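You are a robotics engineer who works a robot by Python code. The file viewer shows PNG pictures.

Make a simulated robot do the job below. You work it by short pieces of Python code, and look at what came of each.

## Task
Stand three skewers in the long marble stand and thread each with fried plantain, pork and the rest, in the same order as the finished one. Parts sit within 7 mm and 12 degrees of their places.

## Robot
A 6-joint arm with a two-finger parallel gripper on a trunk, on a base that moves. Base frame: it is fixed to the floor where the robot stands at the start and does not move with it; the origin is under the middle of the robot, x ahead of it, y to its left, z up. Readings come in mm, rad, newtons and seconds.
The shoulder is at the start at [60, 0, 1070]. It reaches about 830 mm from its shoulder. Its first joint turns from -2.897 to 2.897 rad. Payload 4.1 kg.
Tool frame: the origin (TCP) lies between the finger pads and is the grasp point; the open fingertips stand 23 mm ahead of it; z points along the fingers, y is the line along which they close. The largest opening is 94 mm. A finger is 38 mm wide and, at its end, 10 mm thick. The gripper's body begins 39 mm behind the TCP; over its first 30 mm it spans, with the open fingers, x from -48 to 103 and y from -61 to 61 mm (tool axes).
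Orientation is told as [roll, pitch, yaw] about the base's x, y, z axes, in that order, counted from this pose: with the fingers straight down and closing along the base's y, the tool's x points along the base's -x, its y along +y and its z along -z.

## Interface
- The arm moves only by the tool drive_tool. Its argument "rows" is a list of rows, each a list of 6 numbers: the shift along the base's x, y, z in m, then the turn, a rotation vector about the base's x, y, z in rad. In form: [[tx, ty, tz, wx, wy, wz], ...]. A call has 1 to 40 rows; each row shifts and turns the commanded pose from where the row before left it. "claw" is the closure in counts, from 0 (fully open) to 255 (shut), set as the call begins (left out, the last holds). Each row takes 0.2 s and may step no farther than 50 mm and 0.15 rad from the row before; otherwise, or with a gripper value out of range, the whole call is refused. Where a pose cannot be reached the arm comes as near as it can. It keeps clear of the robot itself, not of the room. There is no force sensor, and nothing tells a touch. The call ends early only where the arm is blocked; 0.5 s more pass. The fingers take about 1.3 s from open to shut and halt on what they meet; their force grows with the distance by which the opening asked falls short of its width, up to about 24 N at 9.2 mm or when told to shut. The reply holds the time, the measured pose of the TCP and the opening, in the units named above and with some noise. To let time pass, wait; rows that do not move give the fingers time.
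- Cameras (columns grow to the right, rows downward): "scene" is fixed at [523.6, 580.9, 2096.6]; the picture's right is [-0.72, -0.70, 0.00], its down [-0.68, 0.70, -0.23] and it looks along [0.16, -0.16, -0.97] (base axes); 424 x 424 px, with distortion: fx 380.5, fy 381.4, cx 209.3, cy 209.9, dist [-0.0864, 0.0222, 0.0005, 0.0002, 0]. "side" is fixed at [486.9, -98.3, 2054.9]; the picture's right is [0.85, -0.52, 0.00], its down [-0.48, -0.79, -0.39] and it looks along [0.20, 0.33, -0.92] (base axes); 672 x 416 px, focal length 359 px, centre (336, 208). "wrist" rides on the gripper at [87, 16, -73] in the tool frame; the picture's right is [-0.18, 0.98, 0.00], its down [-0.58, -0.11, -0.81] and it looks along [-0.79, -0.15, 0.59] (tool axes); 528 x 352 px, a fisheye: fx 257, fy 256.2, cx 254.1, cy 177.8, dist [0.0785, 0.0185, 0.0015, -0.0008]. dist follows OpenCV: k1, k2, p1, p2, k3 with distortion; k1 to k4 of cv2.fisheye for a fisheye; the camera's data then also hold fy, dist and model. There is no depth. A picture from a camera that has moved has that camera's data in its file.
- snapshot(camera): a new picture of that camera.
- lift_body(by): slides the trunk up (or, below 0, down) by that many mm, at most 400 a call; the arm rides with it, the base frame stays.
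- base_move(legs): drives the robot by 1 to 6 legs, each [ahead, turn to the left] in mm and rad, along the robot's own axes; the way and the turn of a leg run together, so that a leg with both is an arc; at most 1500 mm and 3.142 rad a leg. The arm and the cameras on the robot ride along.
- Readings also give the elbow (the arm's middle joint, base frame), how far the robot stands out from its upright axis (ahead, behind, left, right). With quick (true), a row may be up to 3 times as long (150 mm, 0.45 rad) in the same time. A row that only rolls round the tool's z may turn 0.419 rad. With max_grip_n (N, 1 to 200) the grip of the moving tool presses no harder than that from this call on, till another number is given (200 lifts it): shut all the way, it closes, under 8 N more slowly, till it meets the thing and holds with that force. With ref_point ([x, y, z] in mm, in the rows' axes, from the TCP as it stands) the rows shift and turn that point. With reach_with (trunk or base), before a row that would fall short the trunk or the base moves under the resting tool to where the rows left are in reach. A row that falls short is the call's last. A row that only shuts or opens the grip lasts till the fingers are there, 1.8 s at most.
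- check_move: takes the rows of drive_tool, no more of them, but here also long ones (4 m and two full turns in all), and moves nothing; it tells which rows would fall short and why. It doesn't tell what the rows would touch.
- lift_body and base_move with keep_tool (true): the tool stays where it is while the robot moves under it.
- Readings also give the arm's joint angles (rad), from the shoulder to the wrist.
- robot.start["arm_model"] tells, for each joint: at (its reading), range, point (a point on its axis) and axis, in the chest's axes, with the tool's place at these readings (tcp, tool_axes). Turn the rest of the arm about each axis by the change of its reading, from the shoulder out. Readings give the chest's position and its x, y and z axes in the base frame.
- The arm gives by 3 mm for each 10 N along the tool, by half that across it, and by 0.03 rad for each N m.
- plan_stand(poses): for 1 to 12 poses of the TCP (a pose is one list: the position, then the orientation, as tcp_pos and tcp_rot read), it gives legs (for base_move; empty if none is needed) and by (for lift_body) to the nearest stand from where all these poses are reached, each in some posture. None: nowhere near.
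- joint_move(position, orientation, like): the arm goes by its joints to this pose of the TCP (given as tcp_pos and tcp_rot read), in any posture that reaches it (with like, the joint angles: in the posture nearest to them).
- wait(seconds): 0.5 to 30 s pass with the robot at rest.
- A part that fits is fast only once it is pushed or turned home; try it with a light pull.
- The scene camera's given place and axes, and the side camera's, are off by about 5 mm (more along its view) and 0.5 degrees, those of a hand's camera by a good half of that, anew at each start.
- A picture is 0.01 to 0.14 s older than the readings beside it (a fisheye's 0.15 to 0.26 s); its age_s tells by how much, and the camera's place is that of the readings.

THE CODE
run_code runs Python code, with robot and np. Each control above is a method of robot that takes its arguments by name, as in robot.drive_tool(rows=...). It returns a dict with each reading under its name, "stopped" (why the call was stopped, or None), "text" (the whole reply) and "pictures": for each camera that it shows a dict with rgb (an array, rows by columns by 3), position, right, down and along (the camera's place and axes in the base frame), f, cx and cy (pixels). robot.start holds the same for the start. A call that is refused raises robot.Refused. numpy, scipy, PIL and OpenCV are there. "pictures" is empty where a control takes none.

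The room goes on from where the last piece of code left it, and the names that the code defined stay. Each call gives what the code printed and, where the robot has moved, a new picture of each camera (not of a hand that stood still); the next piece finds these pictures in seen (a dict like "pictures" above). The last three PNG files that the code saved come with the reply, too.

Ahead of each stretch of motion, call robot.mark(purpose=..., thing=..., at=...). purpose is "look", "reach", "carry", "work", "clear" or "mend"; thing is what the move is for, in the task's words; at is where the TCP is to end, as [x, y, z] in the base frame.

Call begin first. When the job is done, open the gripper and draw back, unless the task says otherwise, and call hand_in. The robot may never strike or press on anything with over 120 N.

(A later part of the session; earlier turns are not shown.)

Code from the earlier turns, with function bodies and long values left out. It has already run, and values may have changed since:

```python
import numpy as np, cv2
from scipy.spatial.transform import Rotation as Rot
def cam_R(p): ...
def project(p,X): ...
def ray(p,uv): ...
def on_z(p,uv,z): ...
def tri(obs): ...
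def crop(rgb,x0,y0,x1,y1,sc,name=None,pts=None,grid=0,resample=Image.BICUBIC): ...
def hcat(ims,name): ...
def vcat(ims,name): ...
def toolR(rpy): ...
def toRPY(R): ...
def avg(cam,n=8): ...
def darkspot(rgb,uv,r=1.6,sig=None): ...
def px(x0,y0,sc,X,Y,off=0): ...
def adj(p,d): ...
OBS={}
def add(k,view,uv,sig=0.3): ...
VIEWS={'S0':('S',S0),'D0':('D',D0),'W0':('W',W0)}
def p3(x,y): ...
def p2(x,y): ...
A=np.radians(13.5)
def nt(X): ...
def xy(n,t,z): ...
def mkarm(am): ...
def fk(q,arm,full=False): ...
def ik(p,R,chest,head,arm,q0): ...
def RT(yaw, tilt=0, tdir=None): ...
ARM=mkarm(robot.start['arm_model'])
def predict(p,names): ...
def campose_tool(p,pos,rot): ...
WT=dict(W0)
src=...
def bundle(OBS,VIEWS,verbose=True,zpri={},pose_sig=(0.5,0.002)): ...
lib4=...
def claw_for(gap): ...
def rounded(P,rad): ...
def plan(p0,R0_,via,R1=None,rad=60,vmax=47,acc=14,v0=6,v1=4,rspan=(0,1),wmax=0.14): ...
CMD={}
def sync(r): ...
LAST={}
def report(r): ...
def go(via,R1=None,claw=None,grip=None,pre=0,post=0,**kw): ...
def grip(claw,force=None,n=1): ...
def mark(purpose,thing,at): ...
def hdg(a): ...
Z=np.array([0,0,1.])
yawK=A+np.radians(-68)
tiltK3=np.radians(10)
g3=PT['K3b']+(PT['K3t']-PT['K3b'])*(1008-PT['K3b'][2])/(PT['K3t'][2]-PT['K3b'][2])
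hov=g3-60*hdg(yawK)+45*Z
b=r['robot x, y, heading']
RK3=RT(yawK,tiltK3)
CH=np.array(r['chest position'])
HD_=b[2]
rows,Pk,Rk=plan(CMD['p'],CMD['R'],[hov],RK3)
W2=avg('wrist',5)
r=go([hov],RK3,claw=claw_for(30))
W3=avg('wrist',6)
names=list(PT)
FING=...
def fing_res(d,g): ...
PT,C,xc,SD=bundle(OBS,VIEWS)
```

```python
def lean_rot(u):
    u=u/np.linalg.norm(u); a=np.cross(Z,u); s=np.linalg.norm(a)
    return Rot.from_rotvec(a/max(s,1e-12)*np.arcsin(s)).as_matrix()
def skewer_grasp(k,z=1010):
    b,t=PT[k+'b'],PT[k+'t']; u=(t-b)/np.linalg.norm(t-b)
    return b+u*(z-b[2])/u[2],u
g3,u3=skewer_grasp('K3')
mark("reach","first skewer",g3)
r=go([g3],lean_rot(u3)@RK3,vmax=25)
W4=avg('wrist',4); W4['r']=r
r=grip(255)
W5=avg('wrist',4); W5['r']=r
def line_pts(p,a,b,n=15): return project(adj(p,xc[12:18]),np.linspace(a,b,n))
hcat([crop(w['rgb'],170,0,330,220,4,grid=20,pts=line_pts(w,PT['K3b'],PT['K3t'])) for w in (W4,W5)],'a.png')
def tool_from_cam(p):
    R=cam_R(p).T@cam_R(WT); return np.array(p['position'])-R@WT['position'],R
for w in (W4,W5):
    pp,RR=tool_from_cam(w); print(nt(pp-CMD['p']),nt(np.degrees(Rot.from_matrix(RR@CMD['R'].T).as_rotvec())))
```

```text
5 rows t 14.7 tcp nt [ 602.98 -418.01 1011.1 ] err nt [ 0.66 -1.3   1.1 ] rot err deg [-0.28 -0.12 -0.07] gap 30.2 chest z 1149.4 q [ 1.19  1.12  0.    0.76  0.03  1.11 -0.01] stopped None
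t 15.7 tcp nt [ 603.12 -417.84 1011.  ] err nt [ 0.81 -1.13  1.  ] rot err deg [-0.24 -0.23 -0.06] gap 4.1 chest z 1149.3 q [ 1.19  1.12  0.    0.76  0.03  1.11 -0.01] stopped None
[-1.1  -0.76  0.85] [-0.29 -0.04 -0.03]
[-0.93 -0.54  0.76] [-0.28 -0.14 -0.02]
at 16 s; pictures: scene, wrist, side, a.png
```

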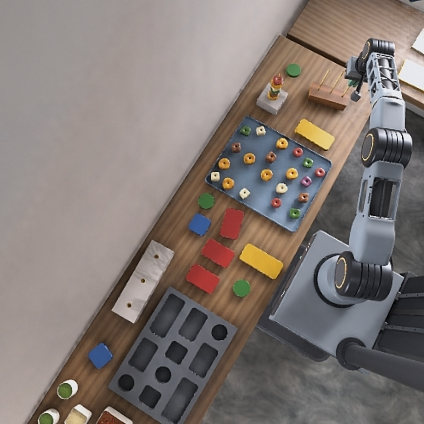

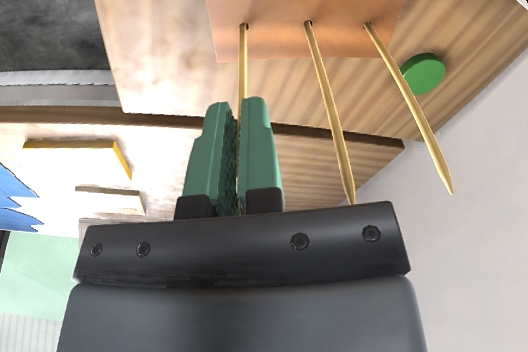

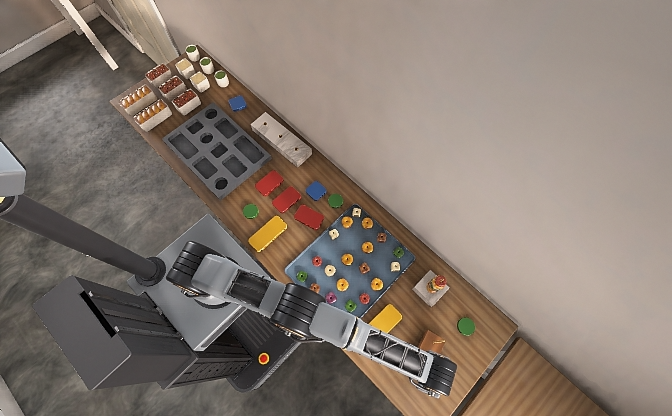

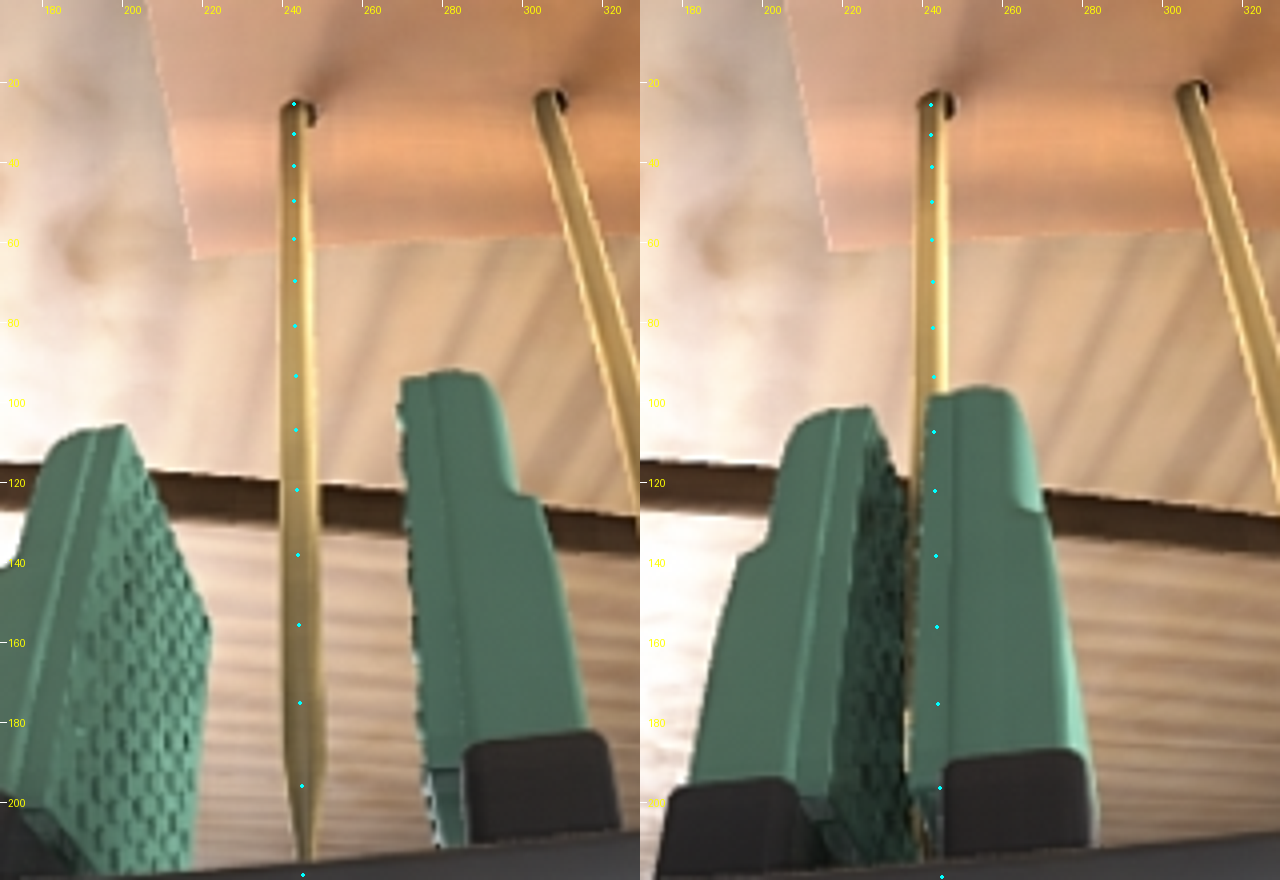

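```python
VIEWS['W4']=('W',W4)
for k,a in zip(['K3b','K2b'],[(295,111),(547,102)]): add(k,'W4',px(170,0,4,*a),.6)
# skewer in the tool frame
pp,RR=tool_from_cam(W5)
HOLD=dict(b=RR.T@(PT['K3b']-pp),t=RR.T@(PT['K3t']-pp)); print(HOLD)
yawH3=A+np.radians(36)
RH3=RT(yawH3,tiltK3)
hov=PT['H3'].copy(); hov[2]=1068; hov=hov-25*hdg(yawH3)
end=PT['H3'].copy(); end[2]=1008
mark("carry","first skewer to the marble stand",end)
up=CMD['p']+u3*95
via=[up,hov+np.array([0,0,25])-60*hdg(A+np.radians(70)),hov]
rows,Pk,Rk=plan(CMD['p'],CMD['R'],via,RH3,rad=[(40,120),50],rspan=(0.06,0.95)); print(len(rows),robot.check_move(rows=rows)['text']); print(nt(Pk[:8]))
r=go(via,RH3,rad=[(40,120),50],rspan=(0.06,0.95))
W6=avg('wrist',6); W6['r']=r
pp,RR=tool_from_cam(W6); print(nt(pp-CMD['p']),nt(np.degrees(Rot.from_matrix(RR@CMD['R'].T).as_rotvec())))
uu=(HOLD['b']-HOLD['t']); uu/=np.linalg.norm(uu)
pts=np.r_[predict(W6,['H1','H2','H3','c3','c4']),project(adj(WT,xc[12:18]),[HOLD['b']+uu*d for d in (-60,-30,0,20,30,40)])]
crop(W6['rgb'],120,0,340,110,6,'a.png',grid=10,pts=pts)
```

```text
{'b': array([ 19.85,   0.99, 108.34]), 't': array([ -4.44,   1.06, -25.14])}
26 every row is in reach
[[ 602.32 -416.71 1010.  ]
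 [ 602.12 -417.14 1022.67]
 [ 601.7  -418.04 1048.88]
 [ 603.59 -408.63 1085.28]
 [ 613.23 -366.38 1100.03]
 [ 623.58 -321.47 1103.38]
 [ 633.99 -276.42 1103.07]
 [ 644.4  -231.37 1102.48]]
26 rows t 21.4 tcp nt [ 832.25  554.54 1067.  ] err nt [-1.28 -0.06 -1.  ] rot err deg [-0.13 -0.2  -0.27] gap 4.1 chest z 1149.3 q [-0.64  0.8   0.    1.18 -0.01  0.99  0.03] stopped None
[-1.94 -1.53 -0.07] [-0.06 -0.19 -0.24]
at 21 s; pictures: scene, wrist, side, a.png
```

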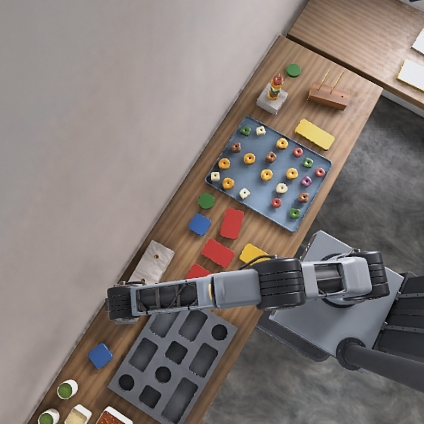

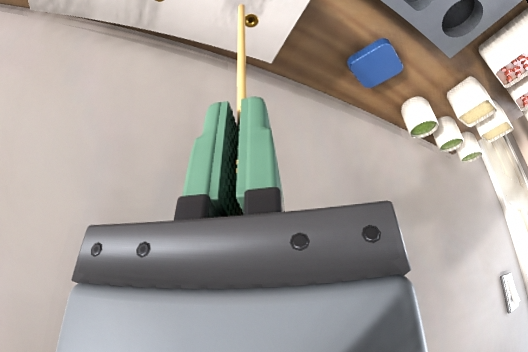

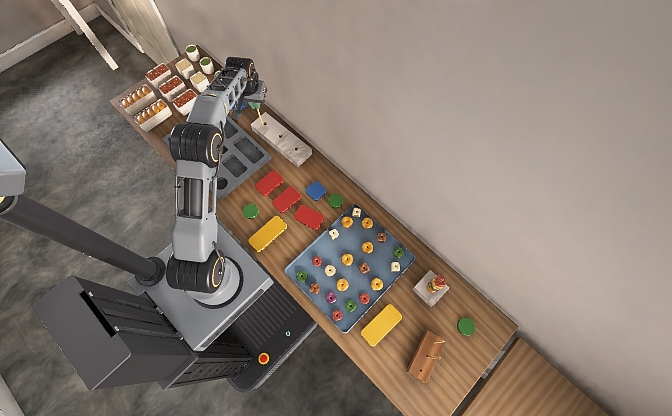

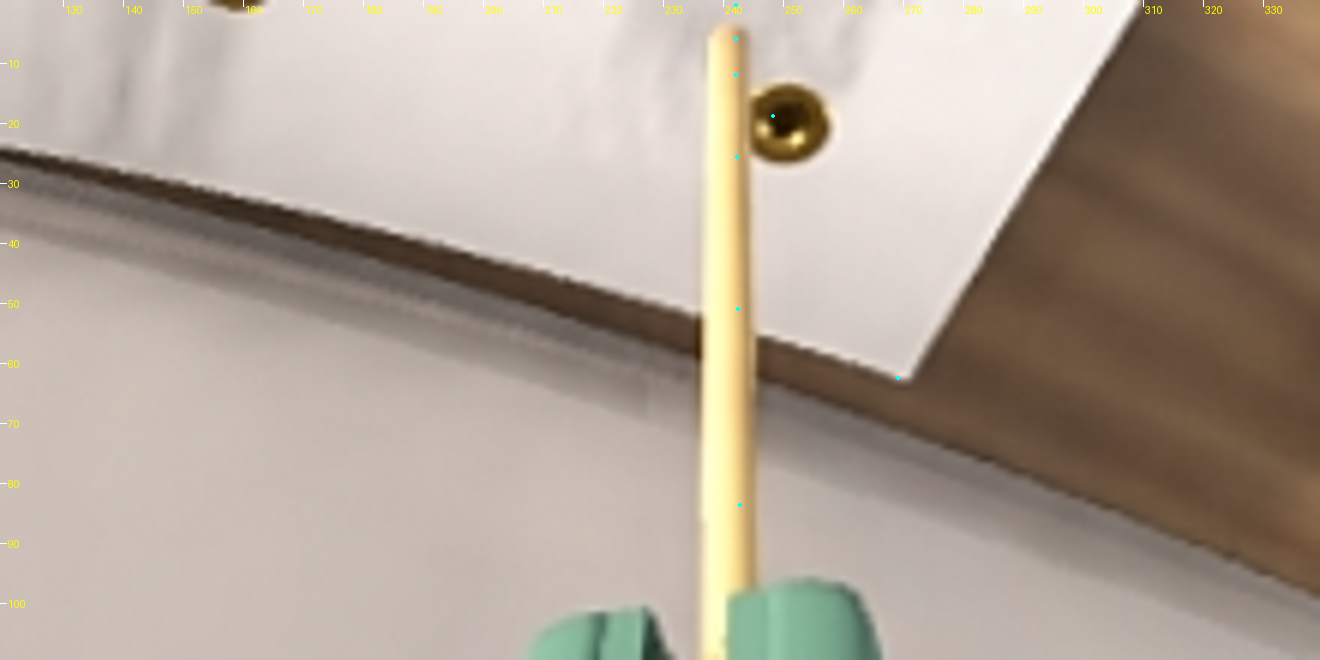

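```python
VIEWS['W6']=('W',W6)
add('H3','W6',px(120,0,6,788,123.5),.4); add('c4','W6',px(120,0,6,909,381),.5)
add('c4','W1',px(410,45,11,1118,482),.5); add('c3','W1',px(410,45,11,1270,160),.5)
for k,a in zip(['H1','H2','H3'],[(362,379),(723,354),(1050,336)]): add(k,'W1',px(410,45,11,*a),.3)
PT,C,xc,SD=bundle(OBS,VIEWS)
S,D=C['S0'],C['D0']
for k in ['H1','H2','H3','K1b','K1t','K2b','K2t','K3b','K3t','Mtip']: print(k,nt(PT[k]),SD[k])
D6=avg('side',4)
pp5,RR5=tool_from_cam(W5); HOLD=dict(b=RR5.T@(PT['K3b']-pp5),t=RR5.T@(PT['K3t']-pp5)); print(HOLD)
uu=(HOLD['b']-HOLD['t']); uu/=np.linalg.norm(uu)
pp,RR=tool_from_cam(W6)
L=np.array([pp+RR@(HOLD['b']+uu*d) for d in (-80,-40,0,30)]); print(nt(L))
crop(D6['rgb'],240,90,290,140,20,'a.png',grid=10,pts=project(D,np.r_[L,[PT['H3'],PT['H2']]]))
cw=adj(W6,xc[12:18])
for v in (5.5,6,6.5):
    print(nt(on_z(cw,[[240.7,v]],L[-1,2])),nt(on_z(cw,[[240.7,v]],L[-1,2]-5)))
```

```text
S [-0.67 -2.16  1.49] [-0.83 -0.06  0.32] +- [3.32 3.39 2.18] [0.15 0.15 0.08]
D [ 0.88 -0.21 -2.46] [ 0.21 -0.36 -0.26] +- [3.19 3.02 1.75] [0.14 0.15 0.09]
W [ 5.89 -0.46  1.22] [ 0.1  -0.04  0.09] +- [0.23 0.64 0.8 ] [0.12 0.1  0.07]
fingers [-0.29  0.14  1.51 -1.17] 2.17 cam in tool [ 85.61  21.65 -72.31]
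S0 35 rms 0.18 worst K2t [ 0.39 -0.9 ] 
D0 35 rms 0.24 worst tbr [ 0.33 -0.94] 
W0 17 rms 0.2 worst K1b [0.39 0.8 ] [-0.12 -0.05  0.01] [-0.01 -0.05  0.09]
W1 24 rms 0.15 worst tbr [-0.06  0.5 ] [ 0.08  0.23 -0.58] [ 0.03  0.01 -0.06]
W2 13 rms 0.13 worst Mtip [ 0.07 -0.31] [ 0.07 -0.09  0.39] [ 0.06  0.03 -0.  ]
W3 7 rms 0.13 worst K3b [0.26 0.15] [0.06 0.04 0.14] [-0.01  0.01  0.04]
W4 2 rms 0.1 worst K3b [-0.03 -0.15] [-0.01 -0.23 -0.16] [-0.05 -0.    0.  ]
W6 2 rms 0.06 worst H3 [-0.1  -0.05] [-0.12 -0.03 -0.04] [-0.01  0.02  0.02]
H1 [862.92 401.87 897.19] [1.45 1.18 2.17]
H2 [858.58 486.59 897.44] [1.47 1.34 2.22]
H3 [854.69 571.81 897.59] [1.43 1.26 2.25]
K1b [ 691.22 -392.32  899.73] [1.68 1.34 2.39]
K1t [ 688.08 -390.59 1035.94] [1.89 1.46 1.41]
K2b [ 647.78 -403.82  899.64] [1.27 1.26 2.3 ]
K2t [ 645.7  -408.07 1036.74] [2.24 2.46 1.75]
K3b [ 604.45 -414.15  899.79] [0.9  1.36 2.21]
K3t [ 602.13 -418.29 1036.3 ] [1.03 1.58 1.26]
Mtip [ 817.86 -285.16 1034.35] [2.17 1.9  2.47]
{'b': array([ 18.76,   0.89, 109.46]), 't': array([ -5.14,   1.02, -25.03])}
[[ 831.65  554.19 1036.88]
 [ 831.76  554.09  996.88]
 [ 831.87  553.98  956.88]
 [ 831.95  553.9   926.88]]
[[831.21 552.06 926.88]] [[833.52 553.02 921.88]]
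[[831.61 552.23 926.88]] [[833.93 553.2  921.88]]
[[832.01 552.4  926.88]] [[834.34 553.37 921.88]]
at 21 s; pictures: a.png
```

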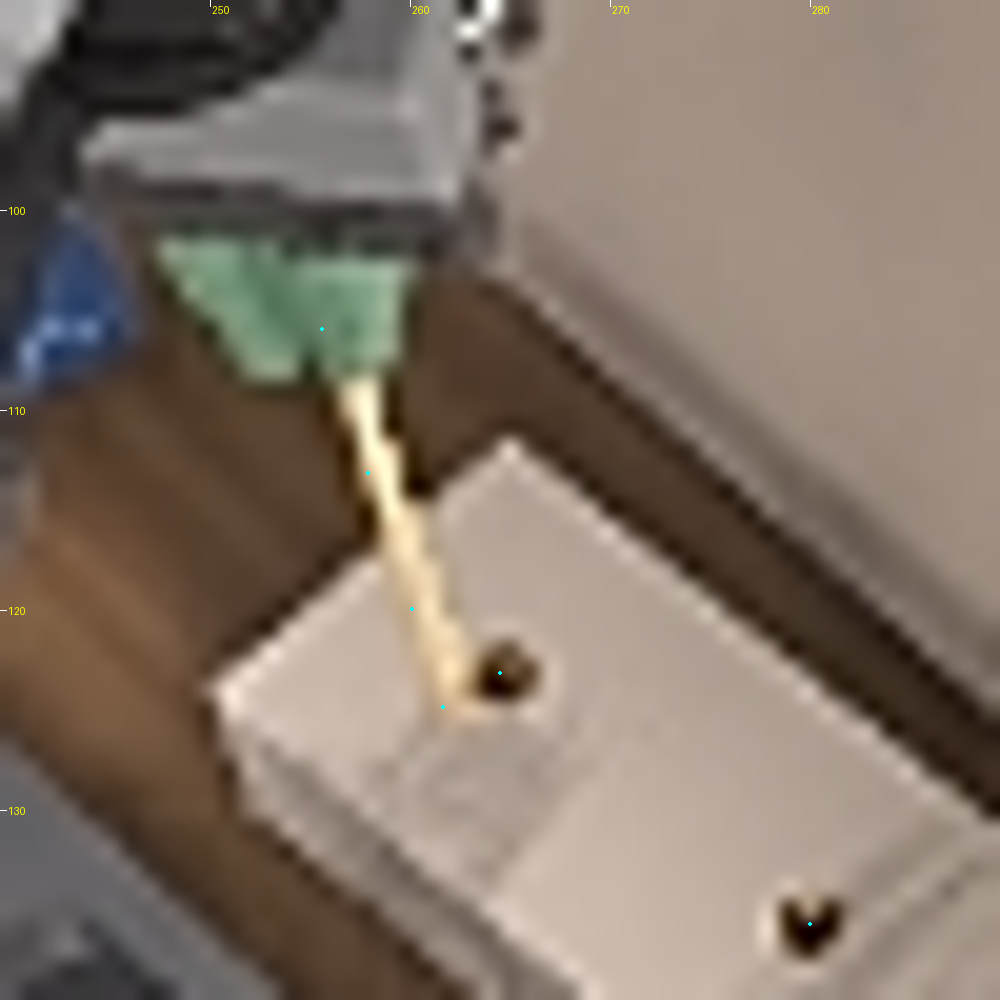

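```python
foot=xy(833.7,553.1,922.5)
d=PT['H3']-foot; tgt=CMD['p']+np.array([d[0],d[1],0])
r=go([tgt-6*Z,tgt+(d[2]+2)*Z],rad=12,vmax=14,acc=6,v0=4,v1=3)
W7=avg('wrist',6); W7['r']=r
pp,RR=tool_from_cam(W7); print(nt(pp-CMD['p']),nt(np.degrees(Rot.from_matrix(RR@CMD['R'].T).as_rotvec())))
D7=avg('side',3)
hcat([crop(W7['rgb'],210,0,270,50,14,grid=10,pts=predict(W7,['H3'])),crop(D7['rgb'],250,100,280,135,20,grid=10,pts=project(D,[PT['H3']+z*Z for z in (0,30,60,90)]))],'a.png')
```

```text
5 rows t 22.7 tcp nt [ 854.81  574.42 1045.3 ] err nt [0.29 1.11 0.21] rot err deg [-0.07 -0.29 -0.38] gap 4.1 chest z 1149.3 q [-0.65  0.94  0.    0.99 -0.01  1.03  0.04] stopped None
[-1.55 -1.19 -0.89] [ 0.04 -0.17 -0.22]
at 23 s; pictures: scene, wrist, side, a.png
```

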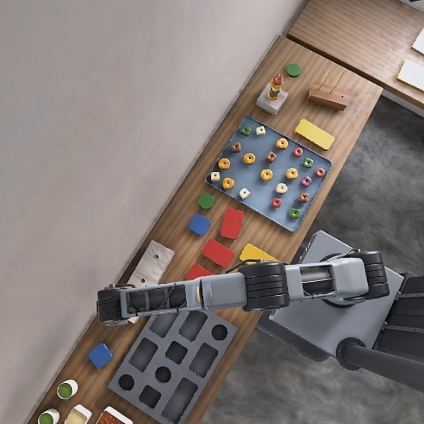

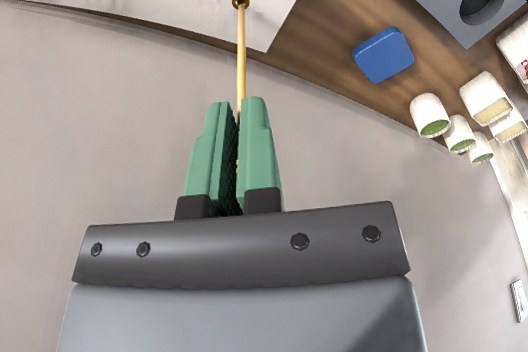

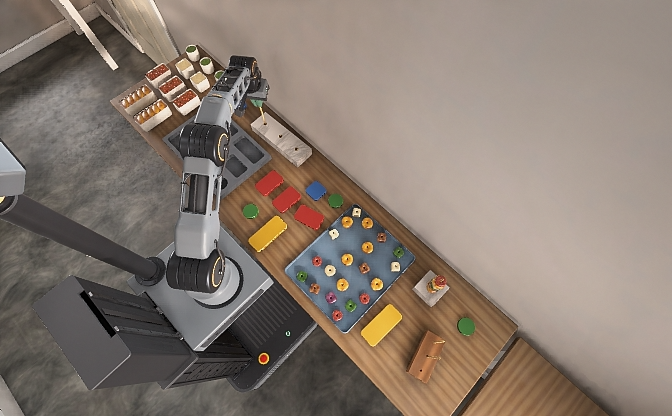

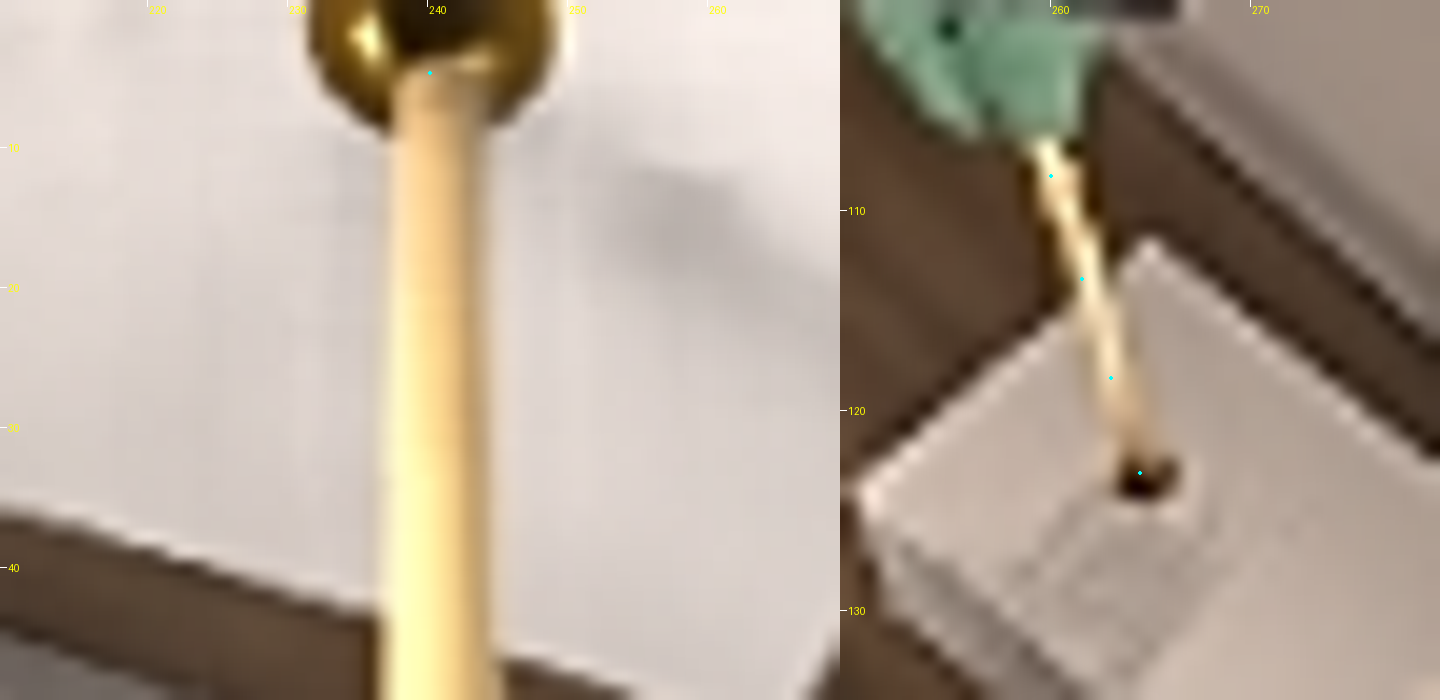

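```python
print([(q['age_s']) for q in W7['all']],seen['wrist']['age_s'])
print([q['position'] for q in W7['all']])
print(W7['rs'][0]['taken'])
r=robot.wait(seconds=0.5); report(r)
W8=avg('wrist',6); W8['r']=r
print([(q['age_s']) for q in W8['all']],W8['position'])
pp,RR=tool_from_cam(W8); print(nt(pp-CMD['p']),nt(np.degrees(Rot.from_matrix(RR@CMD['R'].T).as_rotvec())))
hcat([crop(w['rgb'],215,0,285,70,6,grid=10,pts=predict(w,['H3','c4'])) for w in (W7['all'][0],W7['all'][-1],W8)],'a.png')
```

```text
[0.26, 0.26, 0.26, 0.26, 0.26, 0.26] 0.26
[array([ 619.1,  690.9, 1101. ]), array([ 619.1,  690.9, 1101. ]), array([ 619.1,  690.9, 1101. ]), array([ 619.1,  690.9, 1101. ]), array([ 619.1,  690.9, 1101. ]), array([ 619.1,  690.9, 1101. ])]

t 23.2 tcp nt [ 854.79  574.32 1045.5 ] err nt [0.26 1.01 0.41] rot err deg [-0.13 -0.2  -0.38] gap 4.1 chest z 1149.3 q [-0.65  0.94  0.    0.99 -0.01  1.03  0.04] stopped None
[0.235, 0.235, 0.235, 0.235, 0.235, 0.235] [ 619.1  690.8 1101.2]
[-1.59 -1.28 -0.72] [ 0.03 -0.16 -0.21]
at 23 s; pictures: scene, wrist, side, a.png
```

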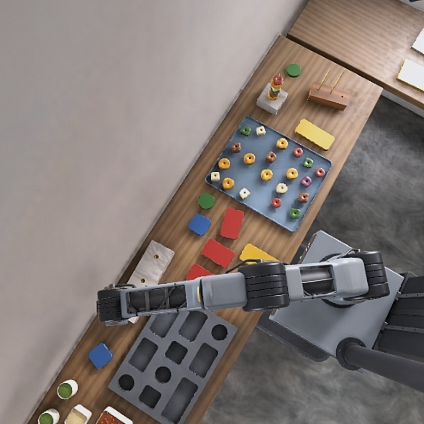

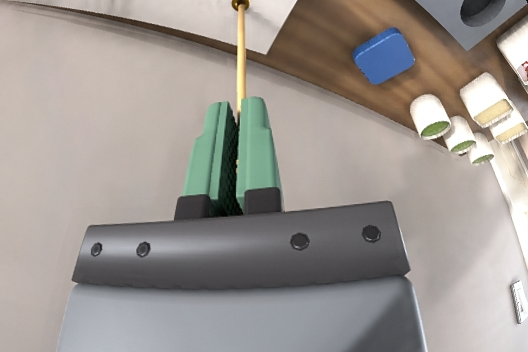

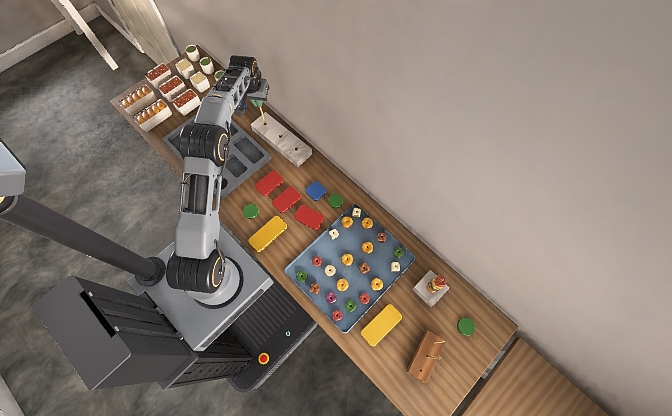

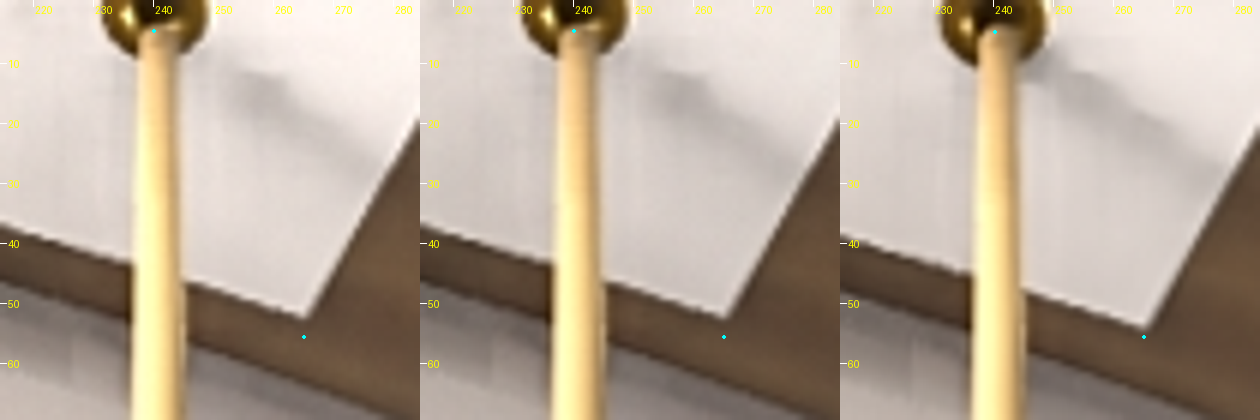

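```python
src2=src.replace("([pose_sig[0]]*3+[pose_sig[1]]*3)*len(wv)","np.concatenate([[VIEWS[v][1].get('psig',pose_sig)[0]]*3+[VIEWS[v][1].get('psig',pose_sig)[1]]*3 for v in wv])")
exec(src2)
W3['psig']=(2.0,0.004); W6['psig']=(2.5,0.004); VIEWS.pop('W4'); VIEWS['W5']=('W',W5); VIEWS['W8']=('W',W8)
hcat([crop(W5['rgb'],290,5,390,45,8,grid=10,pts=predict(W5,['K2b','K1b'])),crop(W5['rgb'],430,170,470,210,8,grid=10,pts=predict(W5,['K1t']))],'a.png')
crop(W8['rgb'],220,0,280,60,14,'b.png',grid=10)
```

```text
at 23 s; pictures: a.png, b.png
```

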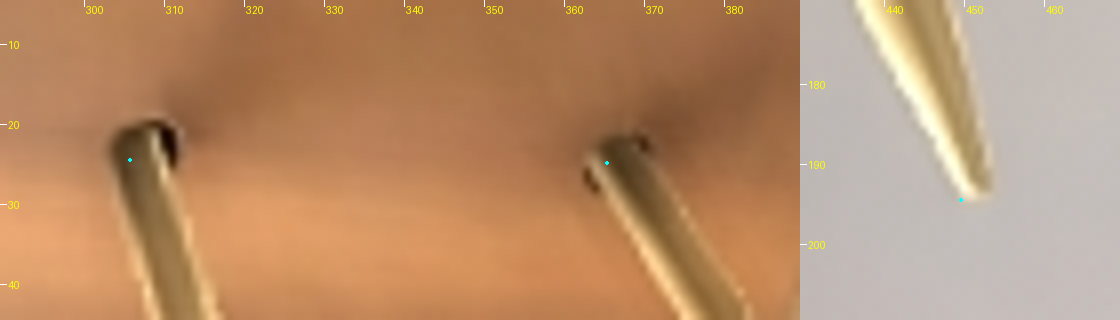

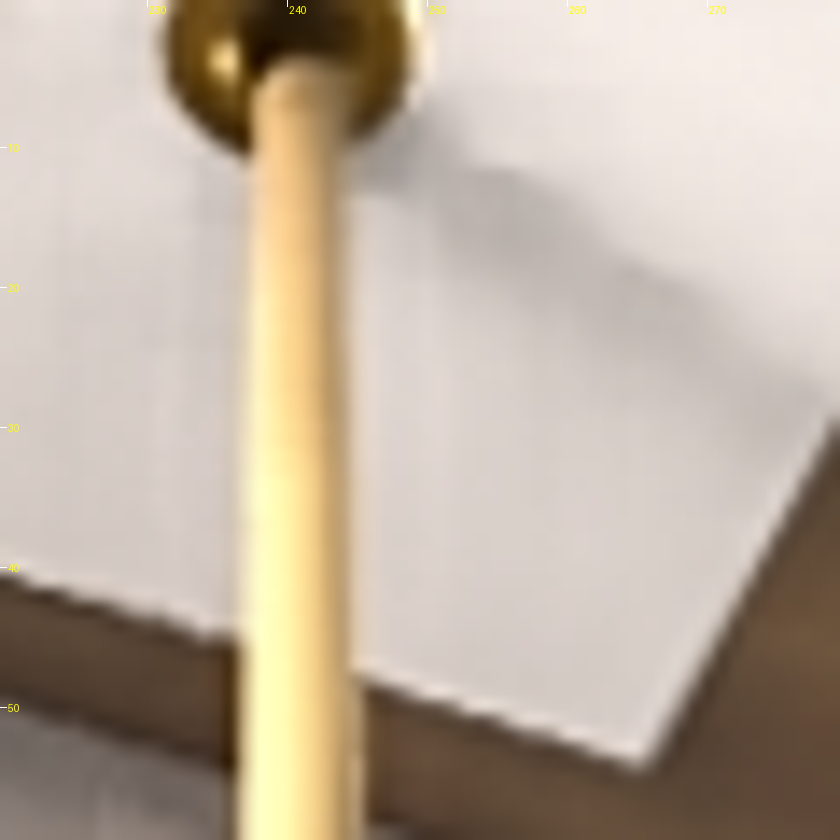

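```python
add('K2b','W5',px(290,5,8,137,150),.6); add('K1b','W5',px(290,5,8,619,163),.6); add('K1t','W5',px(430,170,8,978,195,800),.5)
add('K3b','W5',px(170,0,4,933,108,640),.8)
add('H3','W8',px(220,0,14,289,46),.5); add('c4','W8',px(220,0,14,645,772),.4)
PT,C,xc,SD=bundle(OBS,VIEWS)
S,D=C['S0'],C['D0']
for k in ['H1','H2','H3','K1b','K1t','K2b','K2t','K3b','K3t','Mtip']: print(k,nt(PT[k]),SD[k])
pp5,RR5=tool_from_cam(W5); HOLD=dict(b=RR5.T@(PT['K3b']-pp5),t=RR5.T@(PT['K3t']-pp5)); print(HOLD)
uu=(HOLD['b']-HOLD['t']); uu/=np.linalg.norm(uu)
pp,RR=tool_from_cam(W8)
print('tip',nt(pp+RR@HOLD['t']),'foot165',nt(pp+RR@(HOLD['t']+165*uu)),'foot170',nt(pp+RR@(HOLD['t']+170*uu)))
for z in (897,900,903,906): print(nt(on_z(C['W8'],[[240.9,6.6]],z)))
```

```text
S [-0.32 -2.15  3.63] [-0.81 -0.08  0.39] +- [3.31 3.39 2.05] [0.15 0.15 0.08]
D [ 0.92 -0.27 -0.82] [ 0.23 -0.32 -0.21] +- [3.18 3.02 1.69] [0.14 0.15 0.09]
W [ 5.77 -0.42  1.45] [ 0.07 -0.09  0.11] +- [0.23 0.64 0.81] [0.12 0.1  0.07]
fingers [-0.33  0.14  1.42 -1.15] 2.18 cam in tool [ 85.43  21.51 -72.2 ]
S0 35 rms 0.18 worst K2t [ 0.34 -0.89] 
D0 35 rms 0.23 worst tbr [ 0.32 -0.87] 
W0 17 rms 0.23 worst K1b [0.43 0.89] [-0.04  0.01  0.08] [ 0.02 -0.07  0.08]
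W1 24 rms 0.15 worst K3b [-0.46 -0.29] [ 0.07  0.19 -0.63] [ 0.01  0.01 -0.05]
W2 13 rms 0.13 worst Mtip [ 0.06 -0.32] [ 0.07 -0.15  0.34] [0.02 0.02 0.  ]
W3 7 rms 0.09 worst tbr [-0.15 -0.15] [ 0.83 -0.1   0.12] [-0.06  0.05  0.13]
W6 2 rms 0.15 worst c4 [0.2  0.15] [-0.45 -0.42 -1.38] [-0.02 -0.01  0.01]
W5 4 rms 0.23 worst K3b [ 0.4 -0.3] [-0.08 -0.14  0.03] [-0.03  0.01  0.01]
W8 2 rms 0.09 worst H3 [0.05 0.14] [-0.1   0.05  0.07] [0.01 0.02 0.01]
H1 [861.58 401.48 897.96] [1.37 1.13 2.14]
H2 [857.14 485.99 898.28] [1.38 1.26 2.19]
H3 [853.05 570.86 898.57] [1.31 1.11 2.21]
K1b [ 691.4  -391.46  900.2 ] [1.57 1.09 2.18]
K1t [ 688.11 -389.62 1035.81] [1.61 0.97 1.11]
K2b [ 647.62 -402.32  900.52] [1.28 1.23 2.27]
K2t [ 645.96 -407.09 1036.67] [2.28 2.44 1.79]
K3b [ 604.56 -413.3   900.21] [1.   1.36 2.22]
K3t [ 602.77 -417.81 1036.06] [1.2  1.56 1.33]
Mtip [ 817.55 -284.17 1034.47] [2.17 1.89 2.46]
{'b': array([ 19.43,   1.32, 108.94]), 't': array([ -4.9 ,   1.78, -24.8 ])}
tip [ 852.24  573.76 1069.64] foot165 [852.31 572.88 904.65] foot170 [852.32 572.86 899.65]
[[856.52 572.97 897.  ]]
[[855.13 572.37 900.  ]]
[[853.73 571.78 903.  ]]
[[852.34 571.19 906.  ]]
at 23 s; pictures: none, as the robot has not moved
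```

```python
def look(n=5):
    w=avg('wrist',n); w['r']=LAST['r']; pp,RR=tool_from_cam(w); w['tp'],w['tR']=pp,RR
    print('  cam-tcp nt',nt(pp),'err',nt(pp-CMD['p']),nt(np.degrees(Rot.from_matrix(RR@CMD['R'].T).as_rotvec())))
    return w
p=CMD['p']+xy(-1.3,-1.2,0)
mark("work","press the first skewer home",p-38*Z)
r=go([p-4*Z,p-38*Z],rad=2,vmax=7,acc=3,v0=3,v1=2,post=2)
W9=look()
crop(W9['rgb'],180,0,320,130,6,'a.png',grid=10,pts=predict(W9,['H3','c4']))
```

```text
9 rows t 25.1 tcp nt [ 852.8   572.02 1011.1 ] err nt [-0.43 -0.09  4.01] rot err deg [-0.16 -0.36 -0.4 ] gap 4.1 chest z 1149.4 q [-0.65  0.98  0.    1.03 -0.01  0.96  0.04] stopped None
  cam-tcp nt [ 851.11  572.37 1009.86] err [-2.11  0.26  2.77] [-0.11 -0.29 -0.2 ]
at 25 s; pictures: scene, wrist, side, a.png
```

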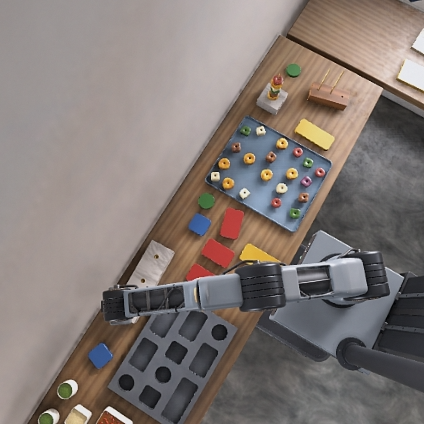

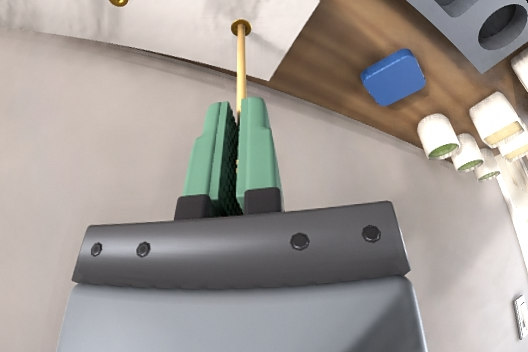

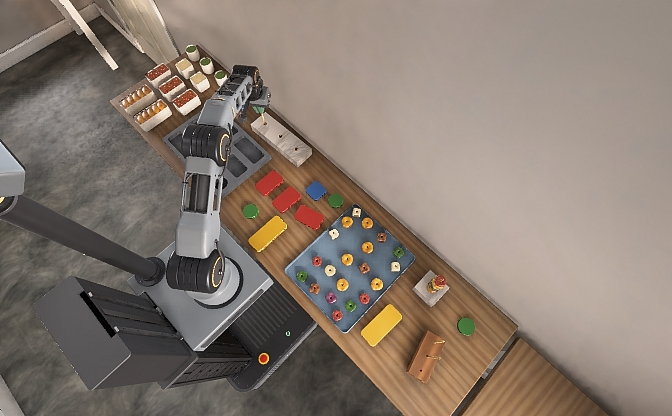

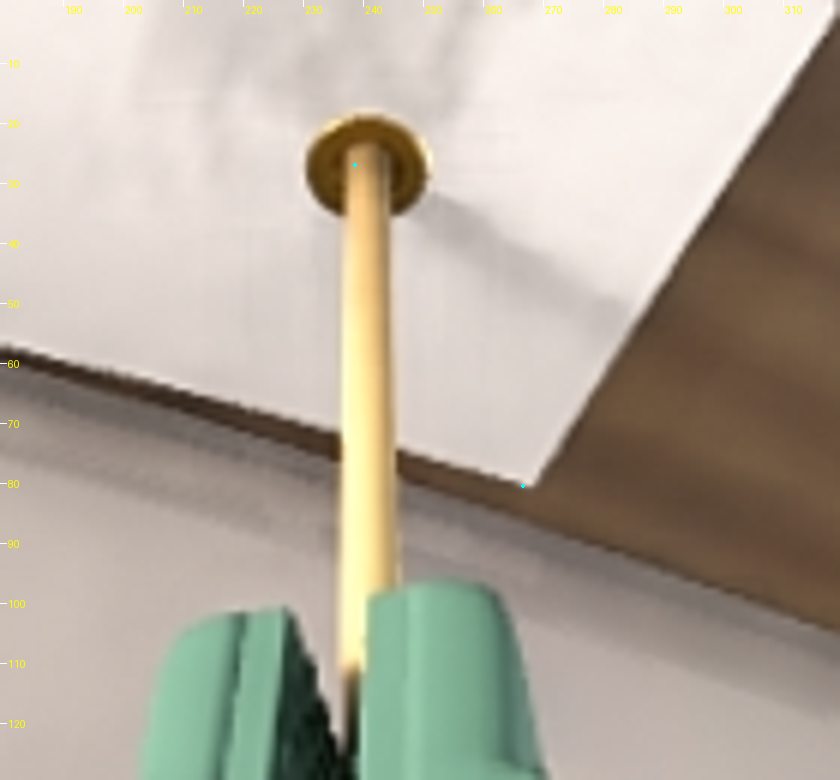

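```python
r=go([CMD['p']-3*Z],vmax=3,acc=2,v0=2,v1=2,post=1); w=look(1); zs=w['tp'][2]
mark("work","light pull on the first skewer",CMD['p']+10*Z)
tgt=CMD['p'].copy(); tgt[2]=zs+0.7+2.5
r=go([tgt],vmax=4,acc=2,v0=3,v1=2,post=2); W10=look()
hcat([crop(w['rgb'],200,0,300,110,6,grid=10,pts=predict(w,['H3','c4'])) for w in (W9,W10)],'a.png')
```

```text
3 rows t 25.8 tcp nt [ 852.68  571.95 1011.  ] err nt [-0.55 -0.16  6.91] rot err deg [ 0.01 -0.31 -0.37] gap 4.1 chest z 1148.9 q [-0.65  0.98  0.    1.03 -0.01  0.96  0.04] stopped None
  cam-tcp nt [ 850.95  572.26 1009.83] err [-2.27  0.15  5.74] [-0.07 -0.37 -0.2 ]
5 rows t 26.9 tcp nt [ 852.19  572.07 1012.8 ] err nt [-1.03 -0.04 -0.23] rot err deg [-0.05 -0.21 -0.31] gap 4.1 chest z 1150.0 q [-0.65  0.97  0.    1.03 -0.01  0.96  0.04] stopped None
  cam-tcp nt [ 851.9   571.79 1013.27] err [-1.33 -0.32  0.24] [ 0.02 -0.23 -0.19]
at 27 s; pictures: scene, wrist, side, a.png
```

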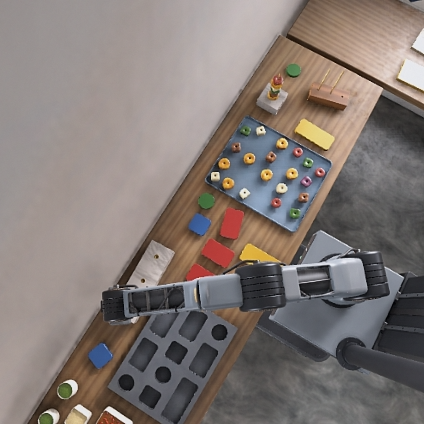

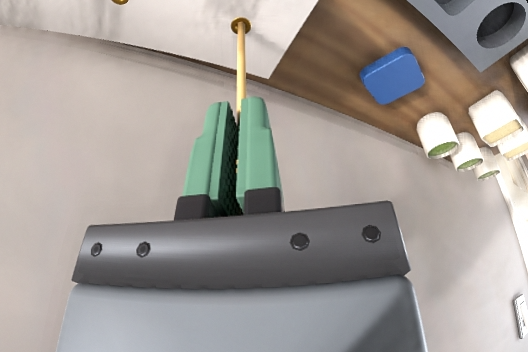

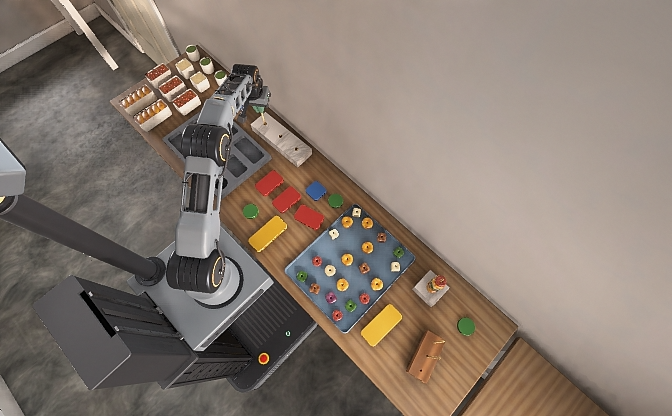

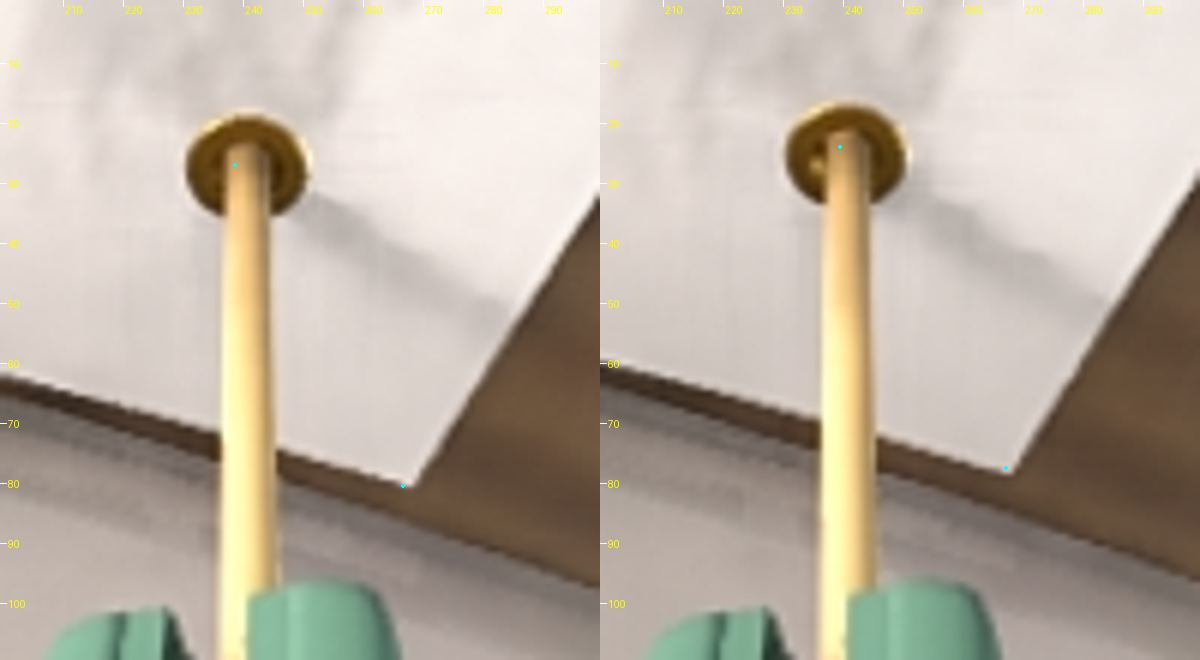

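```python
def shift_px(a,b,box):
    x0,y0,x1,y1=box
    ga=cv2.GaussianBlur(a['rgb'].astype(np.float32).mean(2),(0,0),1.0)[y0:y1,x0:x1]; gb=cv2.GaussianBlur(b['rgb'].astype(np.float32).mean(2),(0,0),1.0)[y0:y1,x0:x1]
    M=np.eye(2,3,dtype=np.float32)
    _,M=cv2.findTransformECC(ga,gb,M,cv2.MOTION_TRANSLATION,(3,100,1e-6),None,1)
    return M[:,2]
print('W9->W10',shift_px(W9,W10,(250,55,300,92)))
p=CMD['p'].copy(); top=p.copy(); top[2]=1043; bot=p.copy(); bot[2]=1001.5
mark("mend","lift the first skewer clear and press it home again",bot)
r=go([top],vmax=14,acc=6,v0=4,v1=3)
r=go([bot],vmax=9,acc=4,v0=4,v1=2,post=2); W11=look()
print('W9->W11',shift_px(W9,W11,(250,55,300,92)))
mark("work","light pull on the first skewer",bot+10*Z)
t=p.copy(); t[2]=1011.6
r=go([t],vmax=5,acc=2,v0=3,v1=1,post=2); W12=look()
print('W11->W12',shift_px(W11,W12,(250,55,300,92)))
```

```text
W9->W10 [-0.38 -2.1 ]
4 rows t 28.1 tcp nt [ 850.49  572.68 1043.1 ] err nt [-2.74  0.57  0.1 ] rot err deg [-0.03 -0.05 -0.29] gap 4.1 chest z 1150.0 q [-0.65  0.93  0.    1.01 -0.01  1.02  0.04] stopped None
8 rows t 29.7 tcp nt [ 852.7   572.05 1010.1 ] err nt [-0.52 -0.06  8.6 ] rot err deg [ 0.03 -0.43 -0.27] gap 4.1 chest z 1149.5 q [-0.65  0.98  0.    1.03 -0.01  0.95  0.04] stopped None
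  cam-tcp nt [ 852.15  570.97 1011.13] err [-1.08 -1.14  9.63] [ 0.08 -0.62 -0.25]
W9->W11 [-0.   -0.15]
6 rows t 31.0 tcp nt [ 852.58  571.97 1011.5 ] err nt [-0.64 -0.14 -0.1 ] rot err deg [-0.01 -0.18 -0.36] gap 4.1 chest z 1149.1 q [-0.65  0.97  0.    1.03 -0.01  0.96  0.04] stopped None
  cam-tcp nt [ 852.16  570.46 1011.91] err [-1.06 -1.64  0.31] [ 0.02 -0.19 -0.28]
W11->W12 [ 0.19 -0.93]
at 31 s; pictures: scene, wrist, side
```

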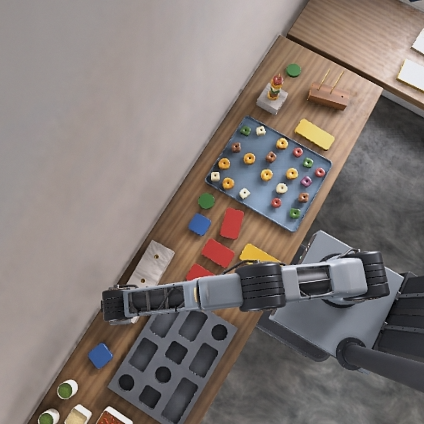

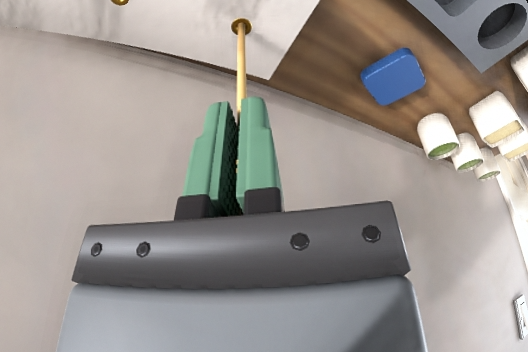

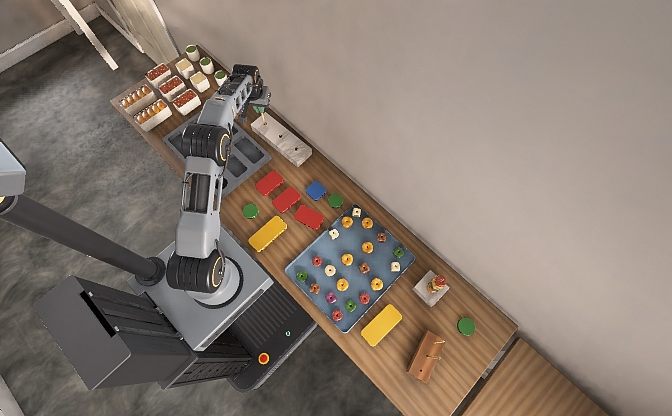

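```python
VIEWS['W9']=('W',W9); add('H3','W9',px(180,0,6,368,165),.4); add('c4','W9',px(180,0,6,534,487),.5)
ZP={'K2t':(1036,0.5)}
PT,C,xc,SD=bundle(OBS,VIEWS,verbose=False,zpri=ZP,pose_sig=(0.7,0.002))
S,D=C['S0'],C['D0']
for k in ['H1','H2','H3','K1b','K1t','K2b','K2t']: print(k,nt(PT[k]),SD[k])
p=CMD['p'].copy(); p[2]=1010.2
mark("clear","first skewer",p-70*hdg(yawH3)+75*Z)
r=go([p],claw=claw_for(30),vmax=3,post=2)
g2,u2=skewer_grasp('K2'); yawK2=A+np.radians(-64); RK2=RT(yawK2,tiltK3)
mark("reach","second skewer",g2)
via=[p-75*hdg(yawH3)+80*Z,g2-90*hdg(yawK2)+70*Z,g2]
kw=dict(rad=[(45,100),(100,40)],rspan=(0.08,0.88))
rows,Pk,Rk=plan(CMD['p'],CMD['R'],via,lean_rot(u2)@RK2,**kw); print(len(rows),robot.check_move(rows=rows)['text'])
r=go(via,lean_rot(u2)@RK2,post=2,**kw)
W13=look()
crop(W13['rgb'],170,0,400,220,5,'a.png',grid=20,pts=np.r_[line_pts(W13,PT['K2b'],PT['K2t']),line_pts(W13,PT['K1b'],PT['K1t'])])
```

```text
H1 [861.42 402.04 897.8 ] [1.35 1.1  2.08]
H2 [856.94 486.58 898.15] [1.37 1.23 2.15]
H3 [852.83 571.53 898.45] [1.3  1.04 2.16]
K1b [ 691.43 -391.41  899.88] [1.61 1.13 2.12]
K1t [ 688.15 -389.64 1035.53] [1.64 1.04 1.05]
K2b [ 647.62 -402.27  900.22] [1.34 1.27 2.21]
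K2t [ 646.32 -407.73 1036.04] [1.54 1.59 0.48]
3 rows t 31.8 tcp nt [ 853.52  572.47 1011.7 ] err nt [0.3  0.36 1.5 ] rot err deg [-0.13 -0.2   0.25] gap 30.4 chest z 1149.1 q [-0.65  0.98  0.    1.03 -0.01  0.96  0.03] stopped None
26 every row is in reach
28 rows t 37.5 tcp nt [ 646.61 -407.61 1010.8 ] err nt [ 0.04 -0.92  0.8 ] rot err deg [ 0.24 -0.17  0.18] gap 30.4 chest z 1149.1 q [ 1.13  1.2   0.    0.61  0.03  1.19 -0.01] stopped None
  cam-tcp nt [ 645.88 -406.02 1010.37] err [-0.69  0.66  0.37] [ 0.24 -0.17  0.2 ]
at 38 s; pictures: scene, wrist, side, a.png
```

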